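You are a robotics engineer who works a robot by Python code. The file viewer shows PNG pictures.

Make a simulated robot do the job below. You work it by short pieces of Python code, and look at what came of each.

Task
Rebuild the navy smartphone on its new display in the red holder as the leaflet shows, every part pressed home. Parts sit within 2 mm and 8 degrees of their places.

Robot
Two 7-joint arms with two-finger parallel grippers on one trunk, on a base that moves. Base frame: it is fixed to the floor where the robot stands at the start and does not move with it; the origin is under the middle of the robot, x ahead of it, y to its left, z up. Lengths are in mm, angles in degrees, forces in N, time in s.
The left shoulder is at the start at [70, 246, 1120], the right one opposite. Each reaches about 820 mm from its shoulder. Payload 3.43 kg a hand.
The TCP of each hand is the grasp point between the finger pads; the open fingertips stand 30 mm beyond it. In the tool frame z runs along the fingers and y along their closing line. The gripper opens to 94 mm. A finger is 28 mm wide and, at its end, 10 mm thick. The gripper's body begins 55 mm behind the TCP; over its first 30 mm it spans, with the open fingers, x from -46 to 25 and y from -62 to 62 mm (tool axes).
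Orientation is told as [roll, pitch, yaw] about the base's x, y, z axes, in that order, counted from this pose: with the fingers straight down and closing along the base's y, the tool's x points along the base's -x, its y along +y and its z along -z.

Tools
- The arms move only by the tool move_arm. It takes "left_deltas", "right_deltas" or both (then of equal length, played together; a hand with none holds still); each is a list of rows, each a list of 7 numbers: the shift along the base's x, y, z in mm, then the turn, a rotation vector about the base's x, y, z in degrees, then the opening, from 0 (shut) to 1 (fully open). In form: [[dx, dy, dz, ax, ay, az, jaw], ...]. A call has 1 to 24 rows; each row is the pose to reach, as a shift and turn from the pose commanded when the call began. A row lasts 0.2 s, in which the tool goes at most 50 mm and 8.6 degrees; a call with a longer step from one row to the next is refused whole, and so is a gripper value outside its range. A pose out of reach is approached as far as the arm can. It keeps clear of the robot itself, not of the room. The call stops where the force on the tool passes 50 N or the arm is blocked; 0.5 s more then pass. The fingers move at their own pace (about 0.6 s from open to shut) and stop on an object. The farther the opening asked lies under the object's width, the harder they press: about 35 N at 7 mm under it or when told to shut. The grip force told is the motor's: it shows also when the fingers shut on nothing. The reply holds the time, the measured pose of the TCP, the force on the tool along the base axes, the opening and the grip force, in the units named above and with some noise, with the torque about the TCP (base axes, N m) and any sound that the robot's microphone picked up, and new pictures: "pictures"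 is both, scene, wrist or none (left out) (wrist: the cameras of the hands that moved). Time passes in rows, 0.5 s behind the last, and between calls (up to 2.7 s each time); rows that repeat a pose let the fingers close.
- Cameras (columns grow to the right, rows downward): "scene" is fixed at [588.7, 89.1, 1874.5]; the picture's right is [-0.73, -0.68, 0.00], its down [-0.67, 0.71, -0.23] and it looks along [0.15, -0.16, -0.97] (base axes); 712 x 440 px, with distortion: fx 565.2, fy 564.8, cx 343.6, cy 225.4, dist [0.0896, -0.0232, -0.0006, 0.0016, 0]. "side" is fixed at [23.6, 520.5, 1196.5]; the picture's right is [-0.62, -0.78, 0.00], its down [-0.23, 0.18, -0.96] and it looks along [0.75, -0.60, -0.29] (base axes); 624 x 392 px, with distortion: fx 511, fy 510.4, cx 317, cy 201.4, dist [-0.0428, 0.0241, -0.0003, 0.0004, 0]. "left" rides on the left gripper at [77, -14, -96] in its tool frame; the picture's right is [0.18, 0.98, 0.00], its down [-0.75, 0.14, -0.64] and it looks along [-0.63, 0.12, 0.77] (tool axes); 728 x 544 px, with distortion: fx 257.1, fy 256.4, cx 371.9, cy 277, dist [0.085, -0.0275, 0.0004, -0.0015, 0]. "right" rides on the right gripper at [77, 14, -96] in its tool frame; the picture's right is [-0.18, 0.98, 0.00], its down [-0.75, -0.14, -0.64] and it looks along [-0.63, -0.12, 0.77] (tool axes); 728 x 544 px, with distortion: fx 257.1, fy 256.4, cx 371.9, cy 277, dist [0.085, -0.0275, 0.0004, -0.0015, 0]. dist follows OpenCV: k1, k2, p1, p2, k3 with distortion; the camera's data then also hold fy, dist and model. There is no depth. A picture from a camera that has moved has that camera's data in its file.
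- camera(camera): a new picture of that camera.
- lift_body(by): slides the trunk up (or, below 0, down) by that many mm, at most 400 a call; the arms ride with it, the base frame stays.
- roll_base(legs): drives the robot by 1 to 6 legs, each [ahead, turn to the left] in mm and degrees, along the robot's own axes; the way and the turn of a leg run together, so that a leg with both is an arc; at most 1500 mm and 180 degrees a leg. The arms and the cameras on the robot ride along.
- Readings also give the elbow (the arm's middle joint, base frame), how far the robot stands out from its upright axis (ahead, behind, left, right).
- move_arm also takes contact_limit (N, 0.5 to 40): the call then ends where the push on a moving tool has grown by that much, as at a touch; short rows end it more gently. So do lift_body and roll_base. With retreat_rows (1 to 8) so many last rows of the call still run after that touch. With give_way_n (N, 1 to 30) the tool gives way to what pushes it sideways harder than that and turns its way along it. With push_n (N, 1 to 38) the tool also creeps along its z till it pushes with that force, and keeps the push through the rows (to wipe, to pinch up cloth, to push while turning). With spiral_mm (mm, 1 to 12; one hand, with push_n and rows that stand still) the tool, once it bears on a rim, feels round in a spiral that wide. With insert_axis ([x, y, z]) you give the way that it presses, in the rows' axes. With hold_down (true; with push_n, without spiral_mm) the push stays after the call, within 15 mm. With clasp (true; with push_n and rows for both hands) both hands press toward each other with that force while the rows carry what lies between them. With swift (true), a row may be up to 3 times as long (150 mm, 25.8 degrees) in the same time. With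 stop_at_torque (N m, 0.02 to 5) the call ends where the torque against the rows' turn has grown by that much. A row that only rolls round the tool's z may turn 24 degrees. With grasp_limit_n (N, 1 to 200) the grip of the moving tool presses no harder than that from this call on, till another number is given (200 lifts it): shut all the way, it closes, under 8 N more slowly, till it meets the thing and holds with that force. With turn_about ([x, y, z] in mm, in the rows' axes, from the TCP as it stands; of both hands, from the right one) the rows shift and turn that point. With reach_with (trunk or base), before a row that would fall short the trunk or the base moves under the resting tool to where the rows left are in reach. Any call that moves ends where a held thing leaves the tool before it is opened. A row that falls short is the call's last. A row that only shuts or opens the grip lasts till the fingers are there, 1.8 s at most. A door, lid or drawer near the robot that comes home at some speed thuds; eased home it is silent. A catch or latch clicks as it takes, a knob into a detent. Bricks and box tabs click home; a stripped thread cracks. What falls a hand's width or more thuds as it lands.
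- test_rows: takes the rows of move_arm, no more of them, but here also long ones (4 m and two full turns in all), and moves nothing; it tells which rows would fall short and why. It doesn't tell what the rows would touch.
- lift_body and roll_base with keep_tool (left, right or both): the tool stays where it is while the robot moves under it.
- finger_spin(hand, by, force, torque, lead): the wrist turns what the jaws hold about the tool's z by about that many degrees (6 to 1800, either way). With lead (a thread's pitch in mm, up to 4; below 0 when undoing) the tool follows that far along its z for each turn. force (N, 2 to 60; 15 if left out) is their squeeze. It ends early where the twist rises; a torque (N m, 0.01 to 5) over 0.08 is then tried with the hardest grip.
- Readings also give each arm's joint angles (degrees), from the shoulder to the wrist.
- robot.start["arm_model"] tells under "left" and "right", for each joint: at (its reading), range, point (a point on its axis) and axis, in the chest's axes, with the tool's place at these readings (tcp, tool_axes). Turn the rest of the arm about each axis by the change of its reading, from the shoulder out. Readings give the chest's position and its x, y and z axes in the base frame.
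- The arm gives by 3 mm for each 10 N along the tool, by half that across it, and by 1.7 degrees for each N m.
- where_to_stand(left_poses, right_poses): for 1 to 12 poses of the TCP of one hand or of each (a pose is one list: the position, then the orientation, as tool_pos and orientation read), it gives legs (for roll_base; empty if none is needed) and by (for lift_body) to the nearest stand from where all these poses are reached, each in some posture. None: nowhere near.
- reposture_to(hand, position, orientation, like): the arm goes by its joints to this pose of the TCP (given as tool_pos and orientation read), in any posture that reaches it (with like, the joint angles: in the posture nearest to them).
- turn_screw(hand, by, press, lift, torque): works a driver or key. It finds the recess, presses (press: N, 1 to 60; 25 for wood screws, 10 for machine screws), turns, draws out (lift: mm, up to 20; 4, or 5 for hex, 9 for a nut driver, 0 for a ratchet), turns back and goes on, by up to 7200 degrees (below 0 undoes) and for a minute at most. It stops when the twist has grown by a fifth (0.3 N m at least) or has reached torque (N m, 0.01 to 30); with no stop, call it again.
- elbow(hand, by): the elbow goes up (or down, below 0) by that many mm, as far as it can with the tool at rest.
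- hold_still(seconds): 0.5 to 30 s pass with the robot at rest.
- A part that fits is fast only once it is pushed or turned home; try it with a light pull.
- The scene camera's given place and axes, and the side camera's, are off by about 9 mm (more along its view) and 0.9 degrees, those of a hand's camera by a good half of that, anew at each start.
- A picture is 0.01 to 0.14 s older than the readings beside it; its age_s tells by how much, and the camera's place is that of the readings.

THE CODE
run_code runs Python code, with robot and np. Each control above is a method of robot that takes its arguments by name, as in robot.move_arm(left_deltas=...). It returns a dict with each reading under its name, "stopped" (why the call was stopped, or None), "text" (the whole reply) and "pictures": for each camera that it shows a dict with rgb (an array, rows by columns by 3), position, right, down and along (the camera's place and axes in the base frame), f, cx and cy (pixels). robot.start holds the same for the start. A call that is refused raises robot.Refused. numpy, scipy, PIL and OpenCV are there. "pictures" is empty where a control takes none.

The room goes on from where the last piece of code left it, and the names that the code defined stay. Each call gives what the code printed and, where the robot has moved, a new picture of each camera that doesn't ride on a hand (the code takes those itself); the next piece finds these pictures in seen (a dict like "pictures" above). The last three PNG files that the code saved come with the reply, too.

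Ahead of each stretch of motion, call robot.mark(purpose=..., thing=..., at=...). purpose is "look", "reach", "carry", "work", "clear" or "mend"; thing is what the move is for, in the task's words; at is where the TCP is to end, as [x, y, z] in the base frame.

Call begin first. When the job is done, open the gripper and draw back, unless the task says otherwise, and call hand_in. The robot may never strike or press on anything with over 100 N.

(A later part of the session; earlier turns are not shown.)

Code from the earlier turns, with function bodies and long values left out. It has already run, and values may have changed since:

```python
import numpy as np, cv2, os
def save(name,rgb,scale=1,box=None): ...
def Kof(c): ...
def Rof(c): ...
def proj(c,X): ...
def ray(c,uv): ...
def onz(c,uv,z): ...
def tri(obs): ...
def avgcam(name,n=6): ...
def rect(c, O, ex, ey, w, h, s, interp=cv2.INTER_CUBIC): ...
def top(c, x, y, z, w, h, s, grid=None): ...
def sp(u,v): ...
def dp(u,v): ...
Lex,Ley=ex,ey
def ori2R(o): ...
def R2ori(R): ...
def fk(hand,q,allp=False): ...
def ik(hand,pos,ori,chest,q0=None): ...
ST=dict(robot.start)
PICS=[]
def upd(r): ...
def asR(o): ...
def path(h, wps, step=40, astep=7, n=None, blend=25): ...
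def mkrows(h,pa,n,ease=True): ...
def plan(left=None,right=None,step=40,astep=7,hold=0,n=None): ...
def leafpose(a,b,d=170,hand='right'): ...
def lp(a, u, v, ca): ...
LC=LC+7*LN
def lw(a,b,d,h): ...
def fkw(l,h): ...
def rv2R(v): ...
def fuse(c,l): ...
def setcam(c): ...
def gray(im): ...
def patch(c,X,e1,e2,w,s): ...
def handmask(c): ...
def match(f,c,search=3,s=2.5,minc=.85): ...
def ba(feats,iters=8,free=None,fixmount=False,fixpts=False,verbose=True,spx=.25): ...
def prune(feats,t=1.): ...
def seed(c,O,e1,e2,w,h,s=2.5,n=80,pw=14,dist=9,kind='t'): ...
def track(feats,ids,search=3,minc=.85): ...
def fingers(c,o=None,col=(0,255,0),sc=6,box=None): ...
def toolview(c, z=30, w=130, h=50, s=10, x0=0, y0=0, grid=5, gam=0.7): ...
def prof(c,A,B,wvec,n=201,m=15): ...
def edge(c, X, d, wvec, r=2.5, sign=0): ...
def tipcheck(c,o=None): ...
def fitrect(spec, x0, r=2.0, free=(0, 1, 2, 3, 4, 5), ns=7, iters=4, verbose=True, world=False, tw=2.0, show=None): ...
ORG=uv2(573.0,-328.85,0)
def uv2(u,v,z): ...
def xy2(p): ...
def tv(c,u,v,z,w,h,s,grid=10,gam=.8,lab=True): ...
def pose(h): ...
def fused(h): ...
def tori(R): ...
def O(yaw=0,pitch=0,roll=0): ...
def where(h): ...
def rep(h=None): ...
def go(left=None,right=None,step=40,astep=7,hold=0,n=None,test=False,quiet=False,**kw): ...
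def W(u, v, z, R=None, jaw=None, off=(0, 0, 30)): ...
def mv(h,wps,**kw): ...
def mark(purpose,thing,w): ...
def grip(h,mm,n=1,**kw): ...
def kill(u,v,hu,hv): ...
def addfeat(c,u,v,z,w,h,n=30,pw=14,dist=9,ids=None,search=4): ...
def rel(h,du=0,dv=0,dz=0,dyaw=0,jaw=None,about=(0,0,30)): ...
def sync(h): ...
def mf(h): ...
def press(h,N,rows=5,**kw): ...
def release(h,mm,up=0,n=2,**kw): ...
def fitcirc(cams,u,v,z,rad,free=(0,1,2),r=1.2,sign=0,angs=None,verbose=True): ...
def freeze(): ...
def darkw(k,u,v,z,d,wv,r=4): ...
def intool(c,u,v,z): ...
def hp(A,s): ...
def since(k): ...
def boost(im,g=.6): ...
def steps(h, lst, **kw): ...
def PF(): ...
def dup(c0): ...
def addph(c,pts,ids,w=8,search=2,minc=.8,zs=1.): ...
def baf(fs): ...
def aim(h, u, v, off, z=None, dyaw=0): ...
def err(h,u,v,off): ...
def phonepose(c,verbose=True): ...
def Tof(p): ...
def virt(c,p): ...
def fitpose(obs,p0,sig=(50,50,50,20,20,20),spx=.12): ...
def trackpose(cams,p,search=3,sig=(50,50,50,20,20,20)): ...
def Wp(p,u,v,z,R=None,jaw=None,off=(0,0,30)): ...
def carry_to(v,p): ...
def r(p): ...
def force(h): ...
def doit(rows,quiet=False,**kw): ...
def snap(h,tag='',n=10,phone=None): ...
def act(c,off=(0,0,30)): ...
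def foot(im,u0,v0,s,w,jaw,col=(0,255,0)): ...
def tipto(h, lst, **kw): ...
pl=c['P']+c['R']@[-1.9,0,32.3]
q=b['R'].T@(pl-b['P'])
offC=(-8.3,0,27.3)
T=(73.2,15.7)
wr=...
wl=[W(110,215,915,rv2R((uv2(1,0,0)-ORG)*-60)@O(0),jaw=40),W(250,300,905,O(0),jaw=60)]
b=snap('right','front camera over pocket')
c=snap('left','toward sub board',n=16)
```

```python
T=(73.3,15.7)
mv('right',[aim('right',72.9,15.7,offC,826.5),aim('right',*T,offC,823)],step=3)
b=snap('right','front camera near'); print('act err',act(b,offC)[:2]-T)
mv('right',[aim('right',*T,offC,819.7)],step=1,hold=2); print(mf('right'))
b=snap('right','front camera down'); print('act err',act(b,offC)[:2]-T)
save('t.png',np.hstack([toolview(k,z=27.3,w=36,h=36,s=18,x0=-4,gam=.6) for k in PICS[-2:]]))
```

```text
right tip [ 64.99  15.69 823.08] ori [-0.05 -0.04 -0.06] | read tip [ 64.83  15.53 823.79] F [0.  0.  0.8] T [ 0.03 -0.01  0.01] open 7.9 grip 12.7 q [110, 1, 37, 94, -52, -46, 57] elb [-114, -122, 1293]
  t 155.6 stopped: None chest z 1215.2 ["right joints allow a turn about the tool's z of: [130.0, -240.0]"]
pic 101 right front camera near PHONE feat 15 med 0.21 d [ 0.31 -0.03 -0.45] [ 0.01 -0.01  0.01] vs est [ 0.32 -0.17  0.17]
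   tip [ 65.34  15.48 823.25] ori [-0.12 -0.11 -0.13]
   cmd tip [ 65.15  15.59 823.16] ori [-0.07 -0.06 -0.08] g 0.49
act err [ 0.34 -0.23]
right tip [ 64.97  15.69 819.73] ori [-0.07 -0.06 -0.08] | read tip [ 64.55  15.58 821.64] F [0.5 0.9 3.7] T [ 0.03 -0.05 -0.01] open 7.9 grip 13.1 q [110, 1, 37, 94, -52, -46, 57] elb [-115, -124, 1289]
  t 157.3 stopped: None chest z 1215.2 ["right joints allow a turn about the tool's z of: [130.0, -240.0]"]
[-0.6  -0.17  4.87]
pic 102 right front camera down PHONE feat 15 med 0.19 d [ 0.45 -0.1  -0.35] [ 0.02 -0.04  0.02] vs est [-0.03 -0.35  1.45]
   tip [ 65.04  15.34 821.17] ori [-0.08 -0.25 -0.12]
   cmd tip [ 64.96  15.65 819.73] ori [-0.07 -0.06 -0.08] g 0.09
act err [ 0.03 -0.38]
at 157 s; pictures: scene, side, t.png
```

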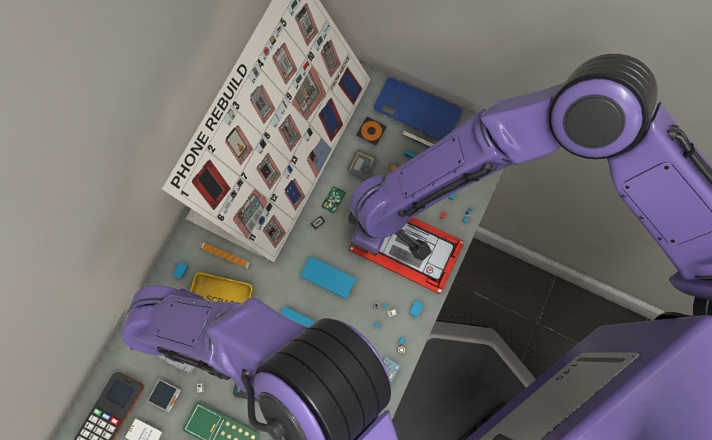

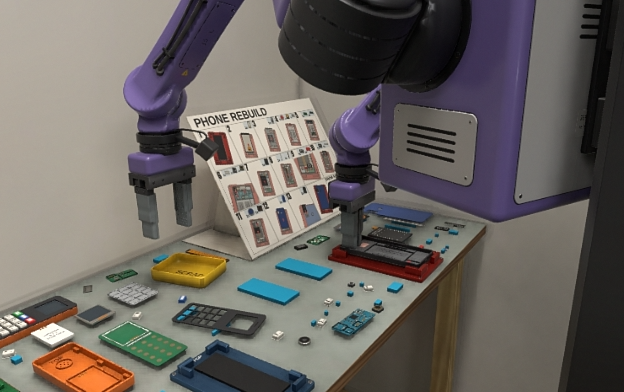

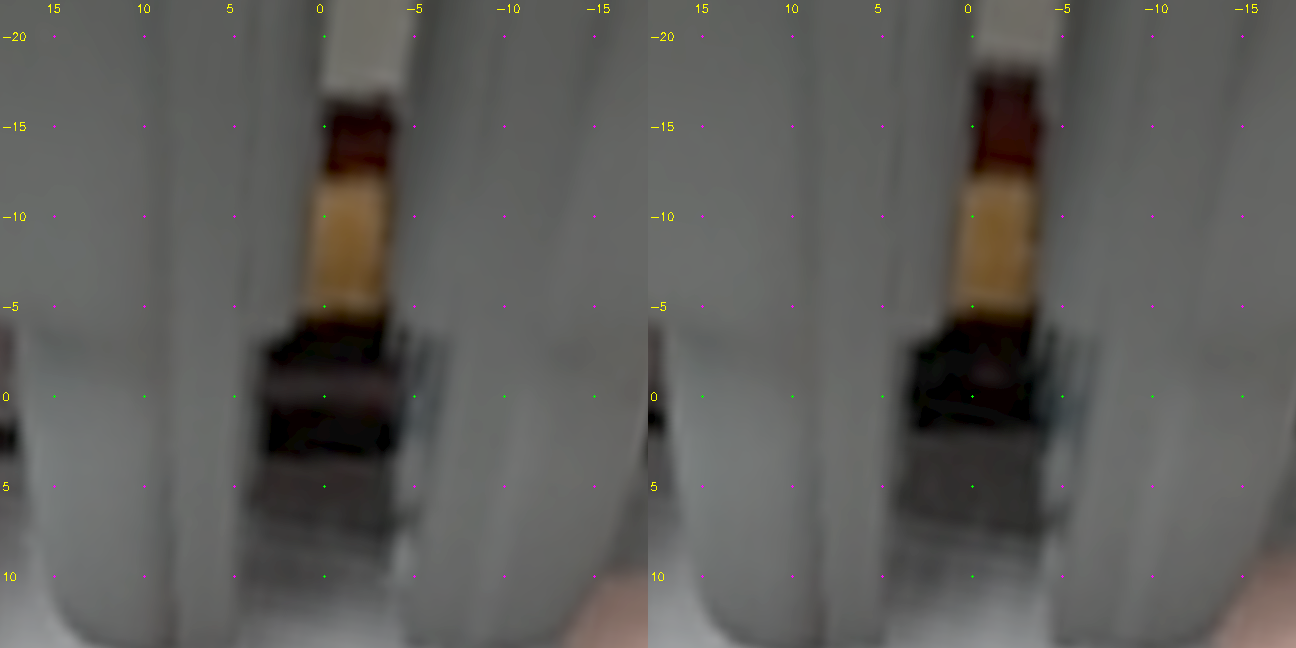

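```python
import inspect
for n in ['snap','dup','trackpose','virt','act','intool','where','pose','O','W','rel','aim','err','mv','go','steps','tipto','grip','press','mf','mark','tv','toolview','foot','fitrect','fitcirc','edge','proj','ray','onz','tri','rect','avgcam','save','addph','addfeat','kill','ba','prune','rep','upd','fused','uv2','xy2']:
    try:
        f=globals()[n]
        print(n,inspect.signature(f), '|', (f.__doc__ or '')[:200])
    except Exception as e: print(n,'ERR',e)
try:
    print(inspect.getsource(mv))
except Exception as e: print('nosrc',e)
print(where('right')); print(where('left'))
```

```text
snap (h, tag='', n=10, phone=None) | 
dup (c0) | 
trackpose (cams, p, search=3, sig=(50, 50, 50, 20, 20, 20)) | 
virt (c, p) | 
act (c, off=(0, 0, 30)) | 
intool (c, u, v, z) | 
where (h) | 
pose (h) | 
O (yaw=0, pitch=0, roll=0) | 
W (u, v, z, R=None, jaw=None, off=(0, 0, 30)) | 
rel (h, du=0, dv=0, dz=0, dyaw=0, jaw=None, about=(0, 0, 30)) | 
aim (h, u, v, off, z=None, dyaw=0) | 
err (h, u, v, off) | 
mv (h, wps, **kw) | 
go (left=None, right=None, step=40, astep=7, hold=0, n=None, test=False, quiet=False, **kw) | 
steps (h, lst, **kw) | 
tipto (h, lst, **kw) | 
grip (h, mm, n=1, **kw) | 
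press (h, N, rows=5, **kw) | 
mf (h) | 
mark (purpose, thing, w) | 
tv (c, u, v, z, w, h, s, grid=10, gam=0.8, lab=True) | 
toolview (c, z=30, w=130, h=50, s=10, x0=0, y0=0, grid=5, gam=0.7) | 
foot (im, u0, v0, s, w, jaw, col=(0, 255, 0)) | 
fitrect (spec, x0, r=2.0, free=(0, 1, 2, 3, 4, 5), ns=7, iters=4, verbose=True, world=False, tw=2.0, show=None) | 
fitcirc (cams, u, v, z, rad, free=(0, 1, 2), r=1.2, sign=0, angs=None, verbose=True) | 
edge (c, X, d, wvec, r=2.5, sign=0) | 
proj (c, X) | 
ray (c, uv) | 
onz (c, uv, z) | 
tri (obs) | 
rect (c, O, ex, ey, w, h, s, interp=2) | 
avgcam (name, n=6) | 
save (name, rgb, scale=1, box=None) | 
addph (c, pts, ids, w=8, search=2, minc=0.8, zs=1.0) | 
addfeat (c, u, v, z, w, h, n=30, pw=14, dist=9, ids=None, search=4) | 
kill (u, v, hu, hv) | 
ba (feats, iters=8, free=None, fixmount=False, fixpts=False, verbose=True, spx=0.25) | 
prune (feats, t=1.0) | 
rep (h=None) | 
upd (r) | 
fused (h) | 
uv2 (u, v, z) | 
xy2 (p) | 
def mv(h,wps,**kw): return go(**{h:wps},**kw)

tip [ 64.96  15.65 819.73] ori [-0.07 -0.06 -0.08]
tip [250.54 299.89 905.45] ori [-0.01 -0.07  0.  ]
at 157 s; pictures: none, as the robot has not moved
```

```python
c=snap('right','fc_in')
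print(act(c,offC), c['id'])
im=tv(c,72,10,821.5,50,34,18,grid=5)
save('a.png',im)
save('b.png',c['rgb'],2,(200,150,560,420))
rep('right')
```

```text
pic 103 right fc_in PHONE feat 15 med 0.18 d [ 0.45 -0.1  -0.35] [ 0.02 -0.04  0.02] vs est [-0.02 -0.31  1.45]
   tip [ 65.04  15.33 821.18] ori [-0.08 -0.25 -0.13]
   cmd tip [ 64.95  15.61 819.73] ori [-0.07 -0.06 -0.08] g 0.08
[ 73.33  15.32 823.91] 103
right tip [ 64.95  15.61 819.73] ori [-0.07 -0.06 -0.08] | read tip [ 64.55  15.58 821.64] F [0.5 0.9 3.7] T [ 0.03 -0.05 -0.01] open 7.9 grip 13.1 q [110, 1, 37, 94, -52, -46, 57] elb [-115, -124, 1289]
  t 157.3 stopped: None chest z 1215.2 ["right joints allow a turn about the tool's z of: [130.0, -240.0]"]
at 157 s; pictures: a.png, b.png
```

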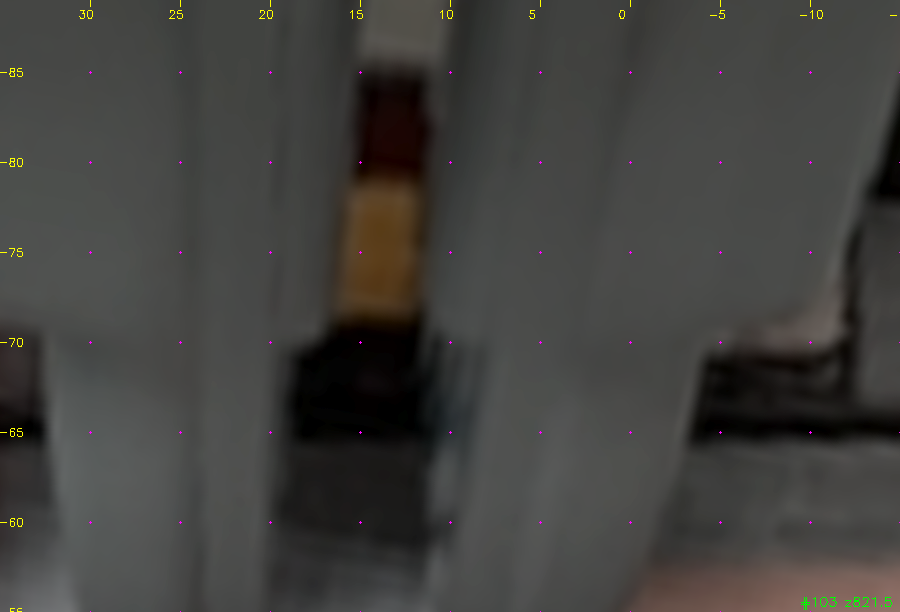

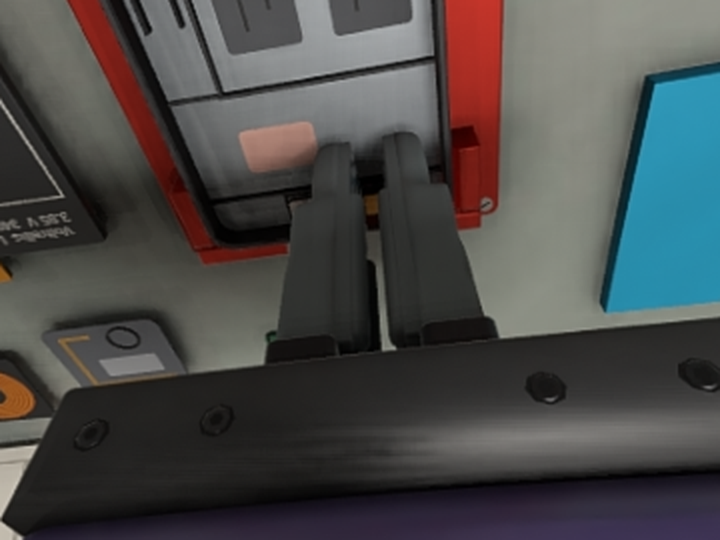

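```python
w=aim('right',73.2,16.2,offC,z=819.7)
mark('work','front camera',w)
t=xy2(w[0]+w[1]@[0,0,30])
r=tipto('right',[(t[0],t[1]-.25,820.1,0),(t[0],t[1],819.9,0),(t[0],t[1],819.7,0),(t[0],t[1],819.7,0)])
print(mf('right'))
c=snap('right','fc_in'); print(act(c,offC),act(c))
im=tv(c,72,10,823,50,34,18,grid=5)
save('a.png',im)
```

```text
right tip [ 64.87  16.21 819.69] ori [-0.07 -0.06 -0.08] | read tip [ 64.37  15.87 820.63] F [ 0.  -1.3  2.9] T [-0.06 -0.05 -0.04] open 8.0 grip 13.4 q [110, 1, 37, 94, -52, -46, 57] elb [-111, -121, 1292]
  t 158.2 stopped: None chest z 1215.2 ["right joints allow a turn about the tool's z of: [130.0, -240.0]"]
None
pic 104 right fc_in PHONE feat 15 med 0.17 d [ 0.37 -0.2  -0.2 ] [ 0.01 -0.02 -0.06] vs est [ 0.22 -0.53  0.79]
   tip [ 65.18  15.55 820.48] ori [-0.3  -0.24 -0.18]
   cmd tip [ 64.89  16.18 819.67] ori [-0.07 -0.06 -0.08] g 0.08
[ 73.47  15.54 823.22] [ 65.18  15.55 820.48]
at 159 s; pictures: scene, side, a.png
```

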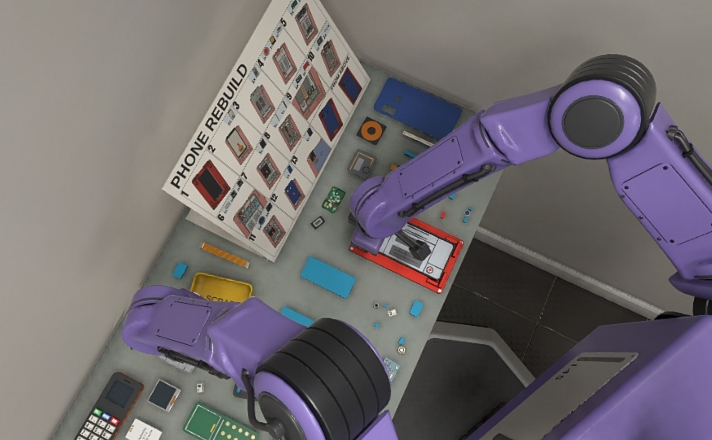

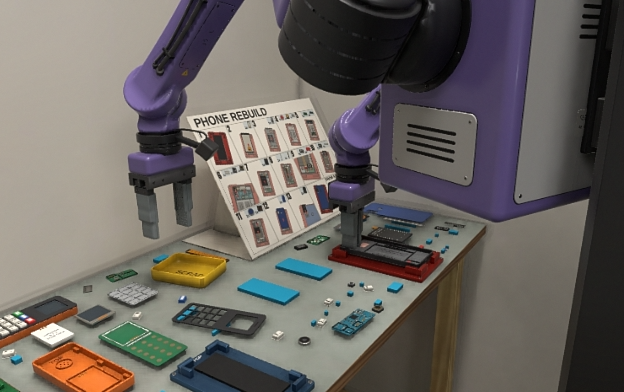

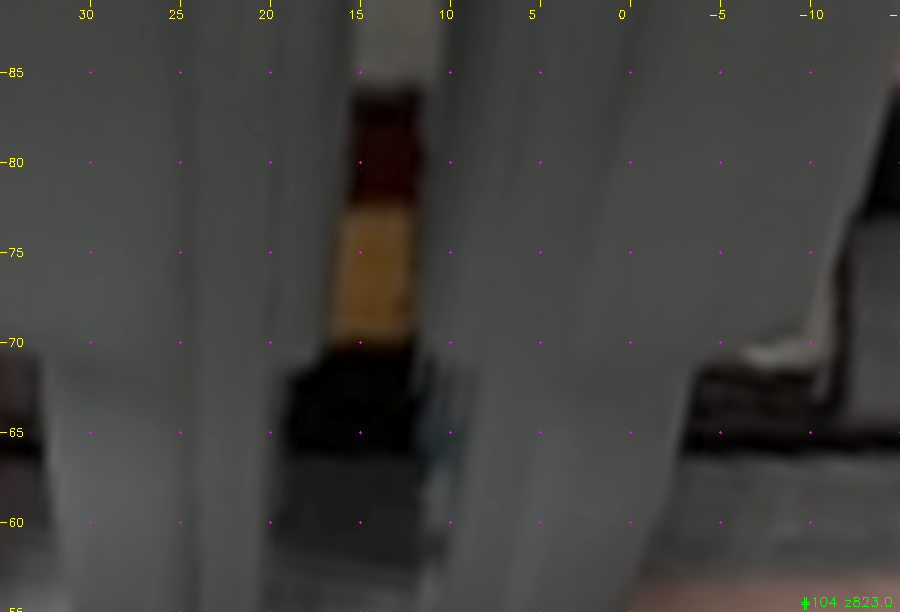

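```python
t=(64.9,15.7)
mark('work','front camera',W(*t,818.5))
r=tipto('right',[(*t,820.6,13),(*t,820.8,13),(*t,821,13),(*t,825,13),(*t,825.5,0),(*t,825.5,0),(*t,824,0),(*t,822,0),(*t,820.3,0),(*t,818.6,0),(*t,818.2,0),(*t,818.2,0)])
print(mf('right'))
c=snap('right','fc_press'); print(act(c))
```

```text
right tip [ 64.87  15.69 818.14] ori [-0.07 -0.06 -0.08] | read tip [ 64.1   15.41 821.14] F [-1.4 -0.5 10.9] T [ 0.01 -0.03 -0.04] open 0.0 grip 27.9 q [110, 1, 37, 94, -52, -46, 56] elb [-112, -123, 1289]
  t 161.4 stopped: None chest z 1214.5 ["right joints allow a turn about the tool's z of: [130.0, -240.0]"]
None
pic 105 right fc_press PHONE feat 17 med 0.24 d [ 0.41 -0.1   0.85] [ 0.01 -0.06  0.02] vs est [-0.21 -0.49  3.78]
   tip [ 64.73  15.3  821.92] ori [ 0.13 -0.18 -0.14]
   cmd tip [ 64.88  15.66 818.11] ori [-0.07 -0.06 -0.08] g 0.07
[ 64.73  15.3  821.92]
at 161 s; pictures: scene, side
```

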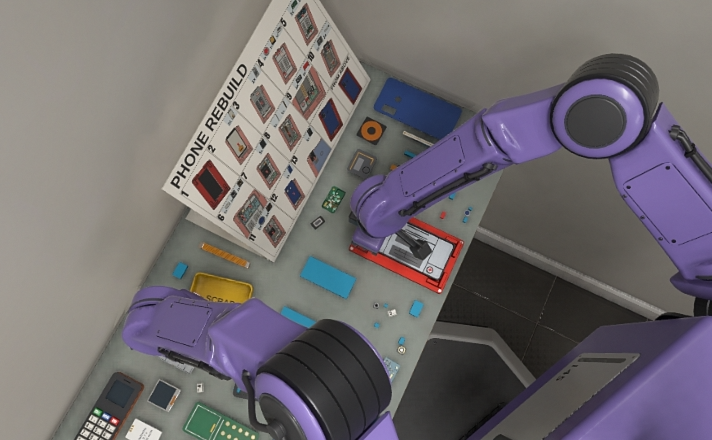

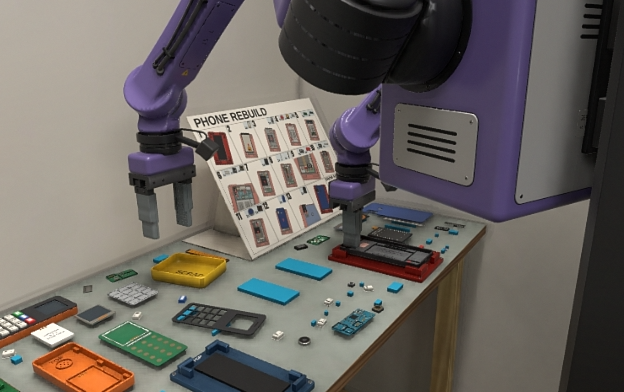

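```python
t=(64.9,15.7)
mark('clear','front camera',W(*t,850))
r=tipto('right',[(*t,822,0),(*t,828,0),(*t,840,20),(*t,850,40)])
c=snap('right','after_fc'); print(act(c))
im=tv(c,55,0,821,90,70,11,grid=10)
save('a.png',im)
save('b.png',c['rgb'],1.5)
```

```text
right tip [ 64.95  15.65 850.  ] ori [-0.04 -0.06 -0.09] | read tip [ 65.77  14.63 849.99] F [ 0.7 -0.1  0. ] T [ 0.01  0.02 -0.04] open 40.0 grip 0.0 q [113, 3, 39, 97, -50, -48, 57] elb [-124, -129, 1309]
  t 162.7 stopped: None chest z 1217.1 ["right joints allow a turn about the tool's z of: [130.0, -250.0]"]
pic 106 right after_fc PHONE feat 17 med 0.16 d [-0.62  0.75 -0.93] [ 0.01 -0.02  0.03] vs est [-0.1  -0.33 -1.15]
   tip [ 64.84  15.44 848.85] ori [ 0.18 -0.05 -0.18]
   cmd tip [ 64.91  15.58 849.61] ori [ 0.03 -0.06 -0.12] g 0.33
[ 64.84  15.44 848.85]
at 163 s; pictures: scene, side, a.png, b.png
```

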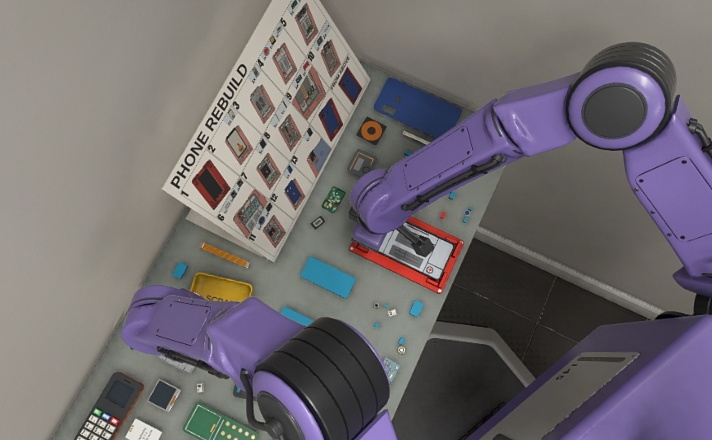

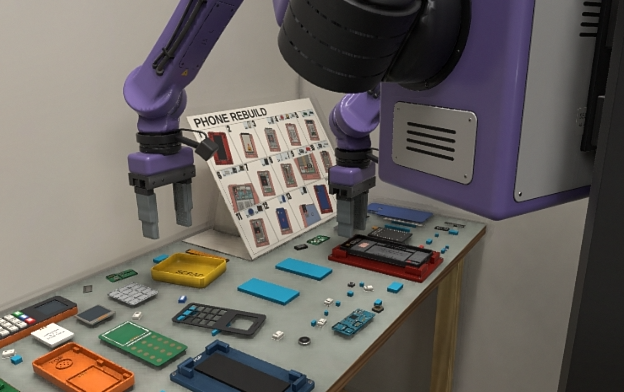

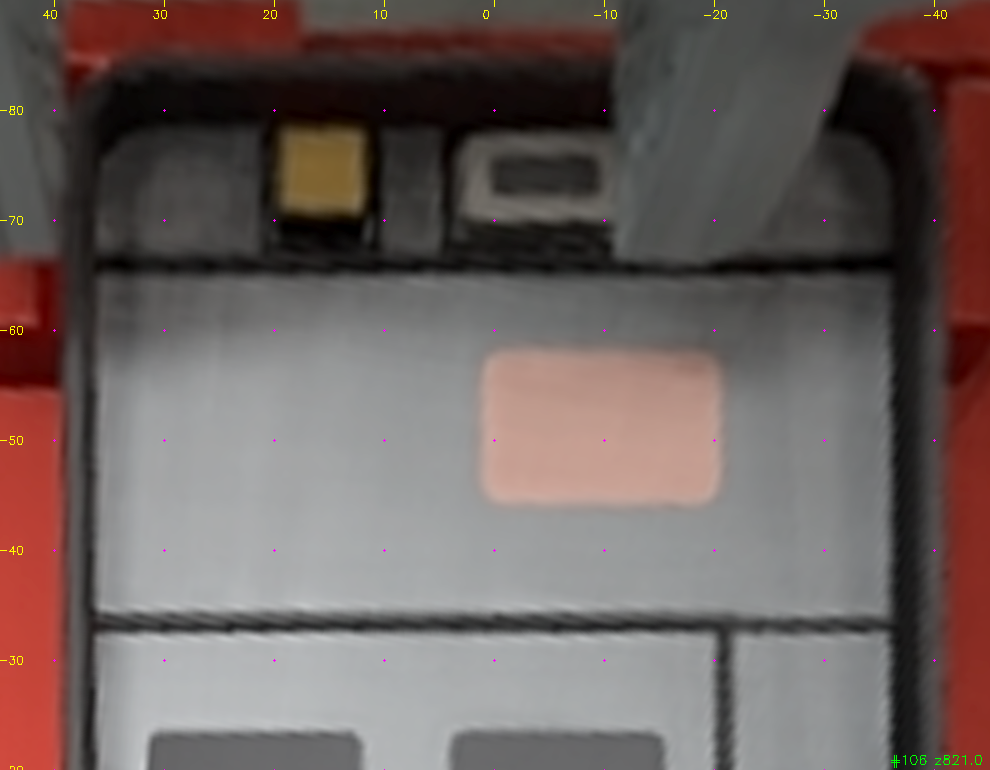

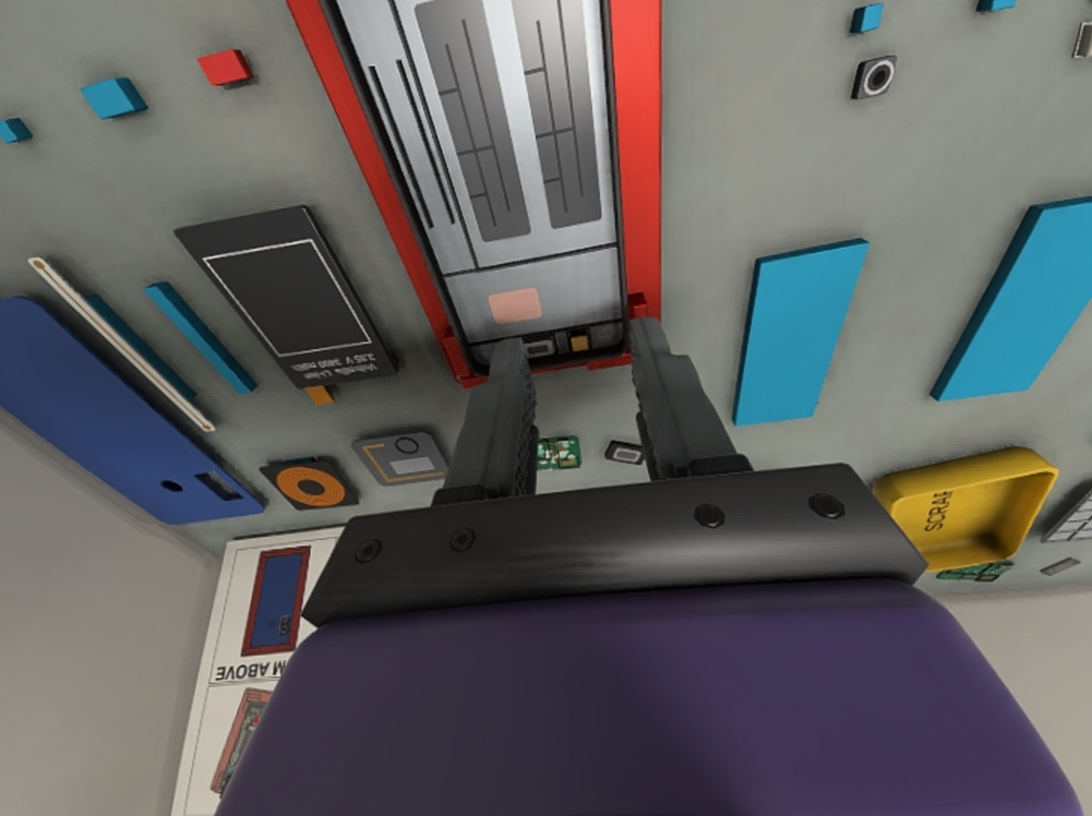

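```python
def cell(k,a,b,w=90,h=90,s=8): 
    im=rect(PICS[k],LC+a*Lex+b*Ley,Lex,Ley,w,h,s); return im
save('a.png',np.hstack([cell(7,85,-68),cell(7,165,-68)]))
save('b.png',np.hstack([cell(8,-157,17),cell(8,-75,17)]))
c=snap('left','sub0')
save('c.png',c['rgb'],1.8)
```

```text
pic 107 left sub0 table feat 6 med 0.25 d [-0.43  0.47 -0.23] [-0.04  0.02 -0.02] vs est [ 0.35 -0.32 -0.38]
   tip [250.9  299.56 905.07] ori [-0.02 -0.1  -0.02]
   cmd tip [250.71 299.73 905.27] ori [-0.01 -0.08 -0.  ] g 0.48
at 163 s; pictures: a.png, b.png, c.png
```

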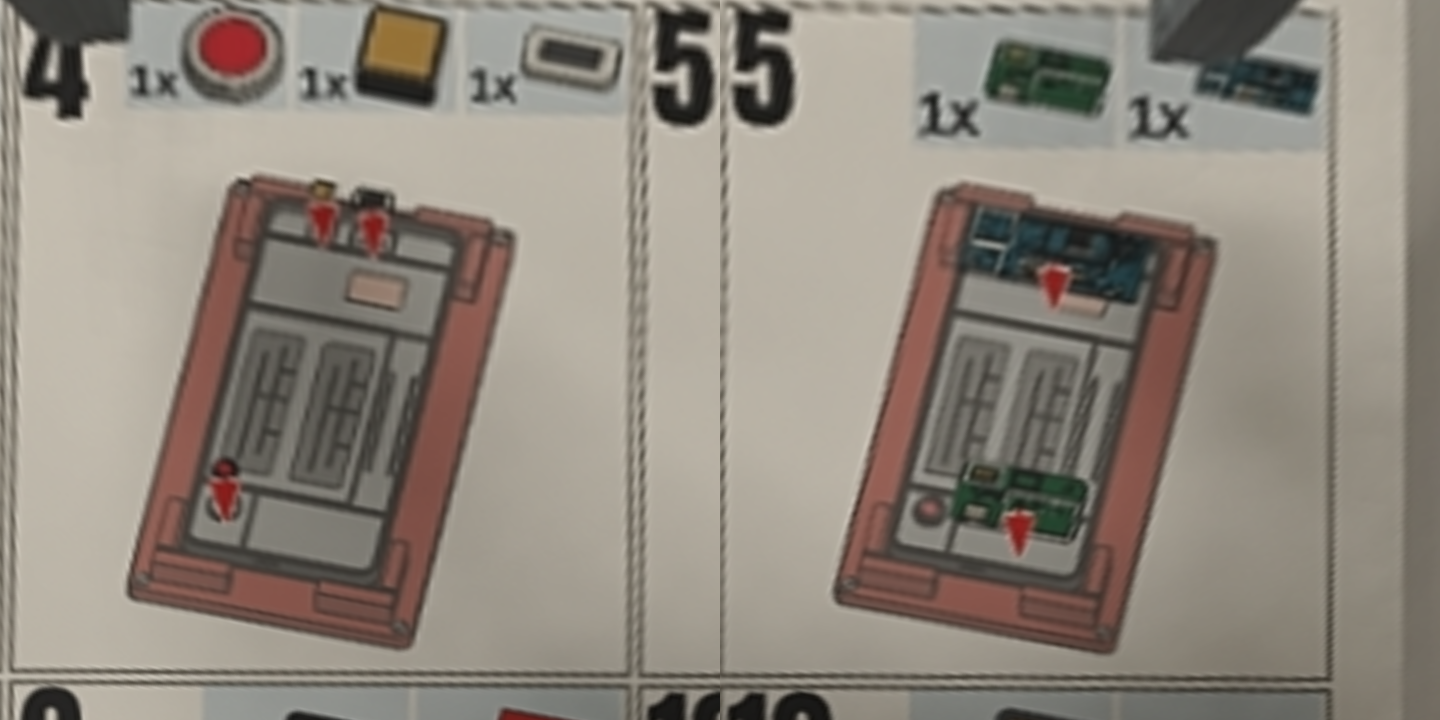

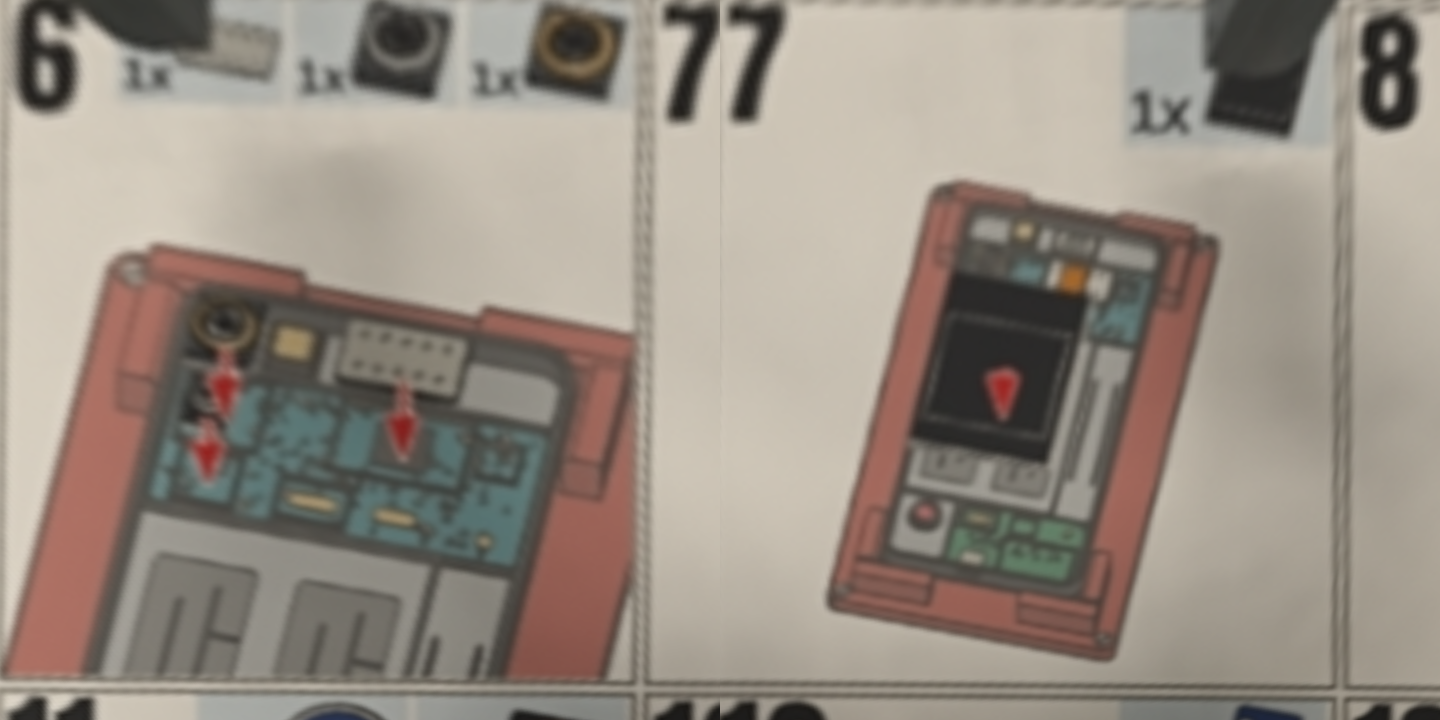

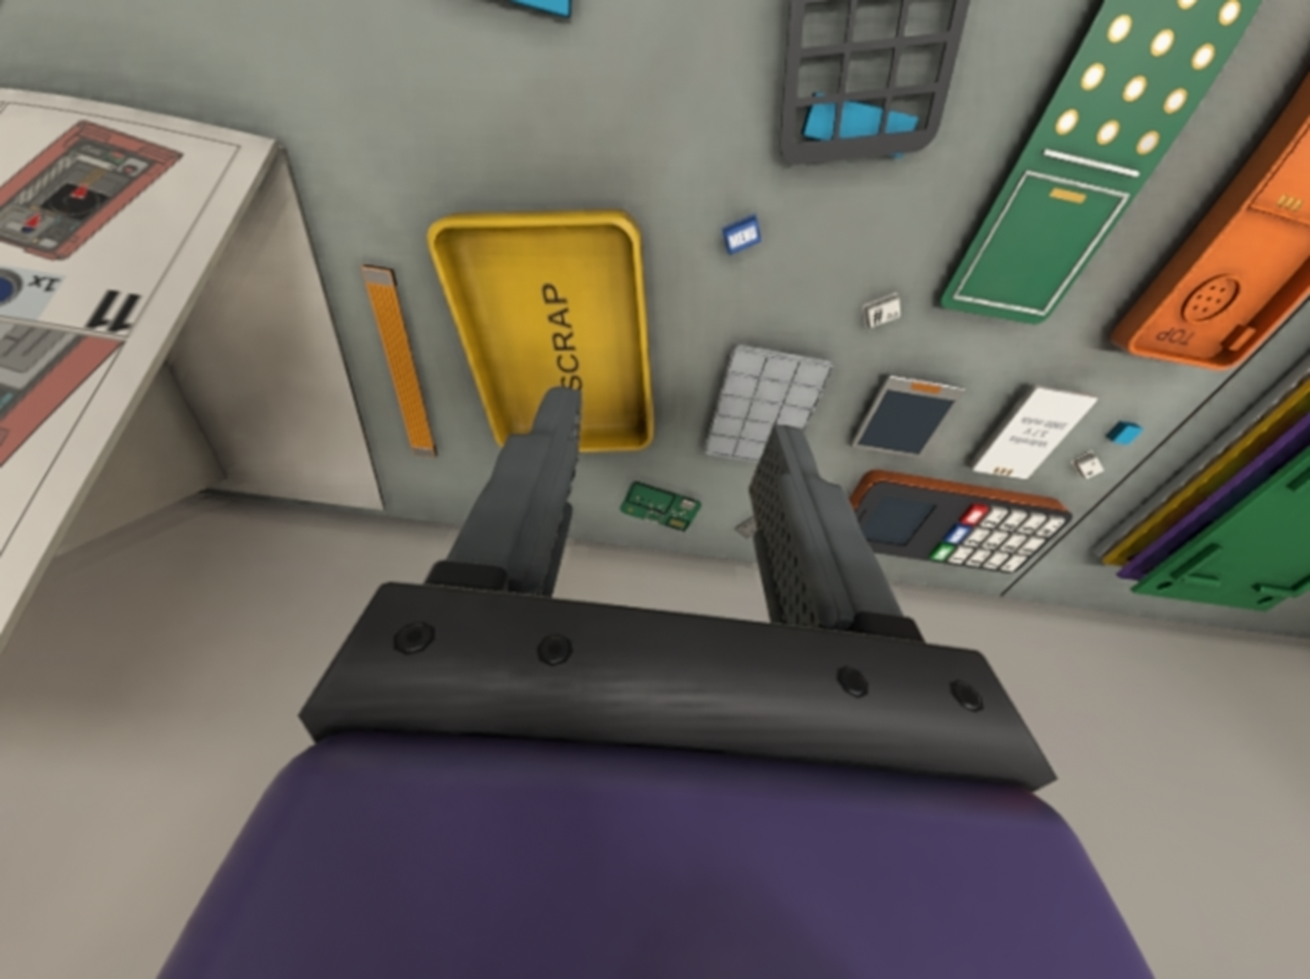

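```python
def best(u,v,z,n=6,hand=None,ids=None):
    X=uv2(u,v,z); out=[]
    for c in PICS:
        if c['hand'] in('scene','side') or (hand and c['hand']!=hand): continue
        if ids is not None and c['id'] not in ids: continue
        d=X-c['position']
        if d@c['along']<=0: continue
        px=proj(c,X)[0]
        if 10<px[0]<718 and 10<px[1]<330:
            out.append((round(float(np.linalg.norm(d))),c['id'],c['hand'],px.round().astype(int).tolist(),c['tag']))
    out.sort(); return out[:n]
print(best(165,-17,803,20)); print(best(368,315,803,10))
save('a.png',tv(PICS[107],360,330,802,150,110,8))
```

```text
[(227, 17, 'left', [149, 286], 'display gripped'), (236, 53, 'left', [314, 323], 'front camera centred'), (236, 54, 'left', [314, 322], 'front camera pressed'), (236, 59, 'left', [314, 322], 'front camera regrip'), (237, 60, 'left', [315, 322], 'front camera pull'), (237, 76, 'left', [316, 324], 'around tipped camera'), (237, 77, 'left', [317, 324], 'tipped camera gripped'), (238, 52, 'left', [315, 323], 'front camera down'), (238, 58, 'left', [314, 321], 'front camera after press'), (238, 62, 'left', [315, 320], 'front camera pressed 3'), (238, 91, 'right', [387, 322], 'earpiece pressed'), (239, 51, 'left', [315, 318], 'front camera near'), (239, 56, 'left', [314, 321], 'front camera touch'), (239, 57, 'left', [314, 321], 'front camera pressed 2'), (239, 89, 'right', [387, 323], 'earpiece down'), (240, 55, 'left', [315, 319], 'front camera released'), (240, 88, 'right', [386, 321], 'earpiece near'), (241, 75, 'left', [318, 316], 'over tipped camera'), (241, 104, 'right', [365, 325], 'fc_in'), (242, 90, 'right', [387, 321], 'earpiece released')]
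[(309, 107, 'left', [367, 282], 'sub0'), (310, 100, 'left', [366, 281], 'toward sub board'), (408, 10, 'left', [608, 185], 'leaf3'), (413, 8, 'left', [681, 106], 'leaf2'), (487, 95, 'right', [348, 330], 'handover 1'), (501, 93, 'right', [349, 321], 'handover 0'), (556, 2, 'left', [419, 74], 'predrive'), (591, 0, 'left', [382, 324], 'start'), (616, 3, 'right', [553, 11], 'predrive'), (724, 31, 'right', [681, 291], 'frame placed')]
at 163 s; pictures: a.png
```

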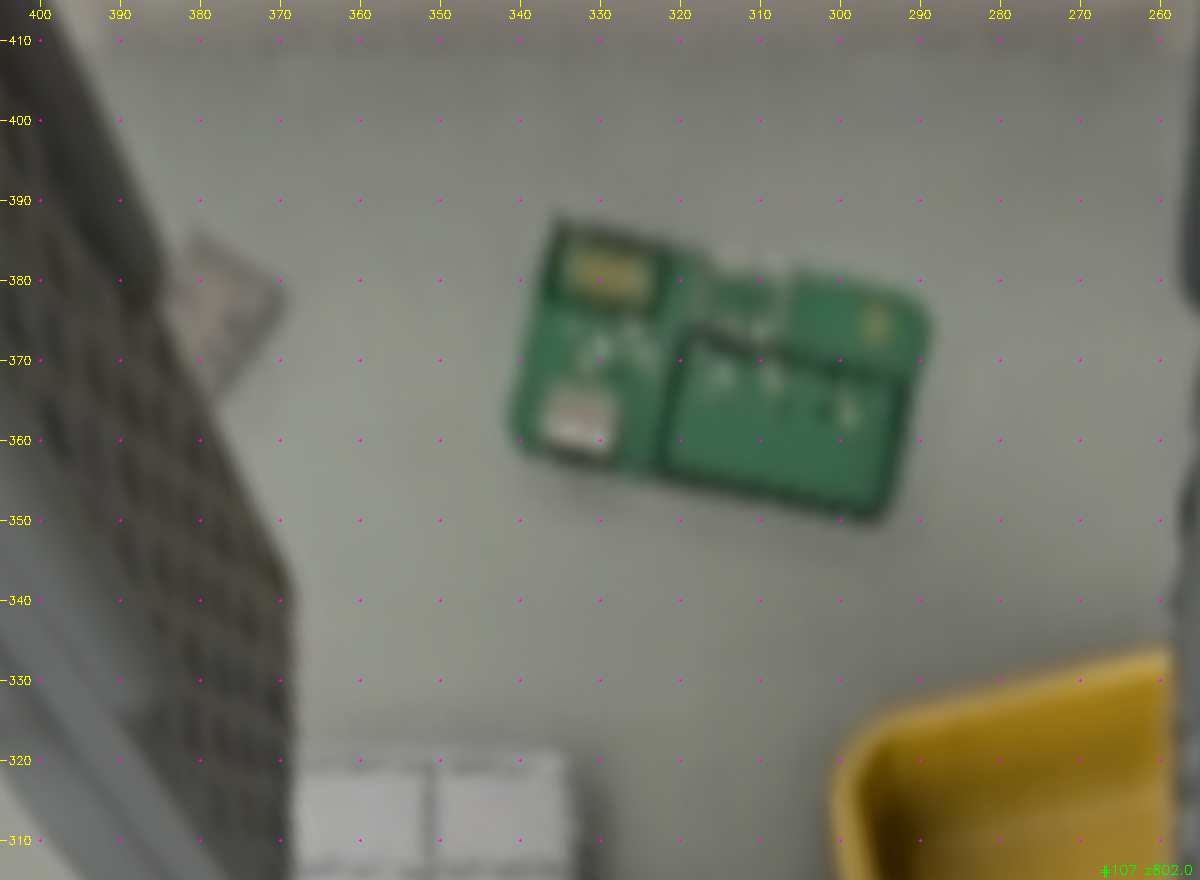

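```python
def enh(im,lo=None,hi=None):
    g=im.astype(float); lo=np.percentile(g,5) if lo is None else lo; hi=np.percentile(g,97) if hi is None else hi
    return np.clip((g-lo)/(hi-lo)*255,0,255).astype(np.uint8)
save('a.png',enh(PICS[14]['rgb'],70,180),2)
save('b.png',enh(PICS[15]['rgb'],70,180),2)
save('c.png',enh(PICS[106]['rgb'],70,160),2)
```

```text
at 163 s; pictures: a.png, b.png, c.png
```

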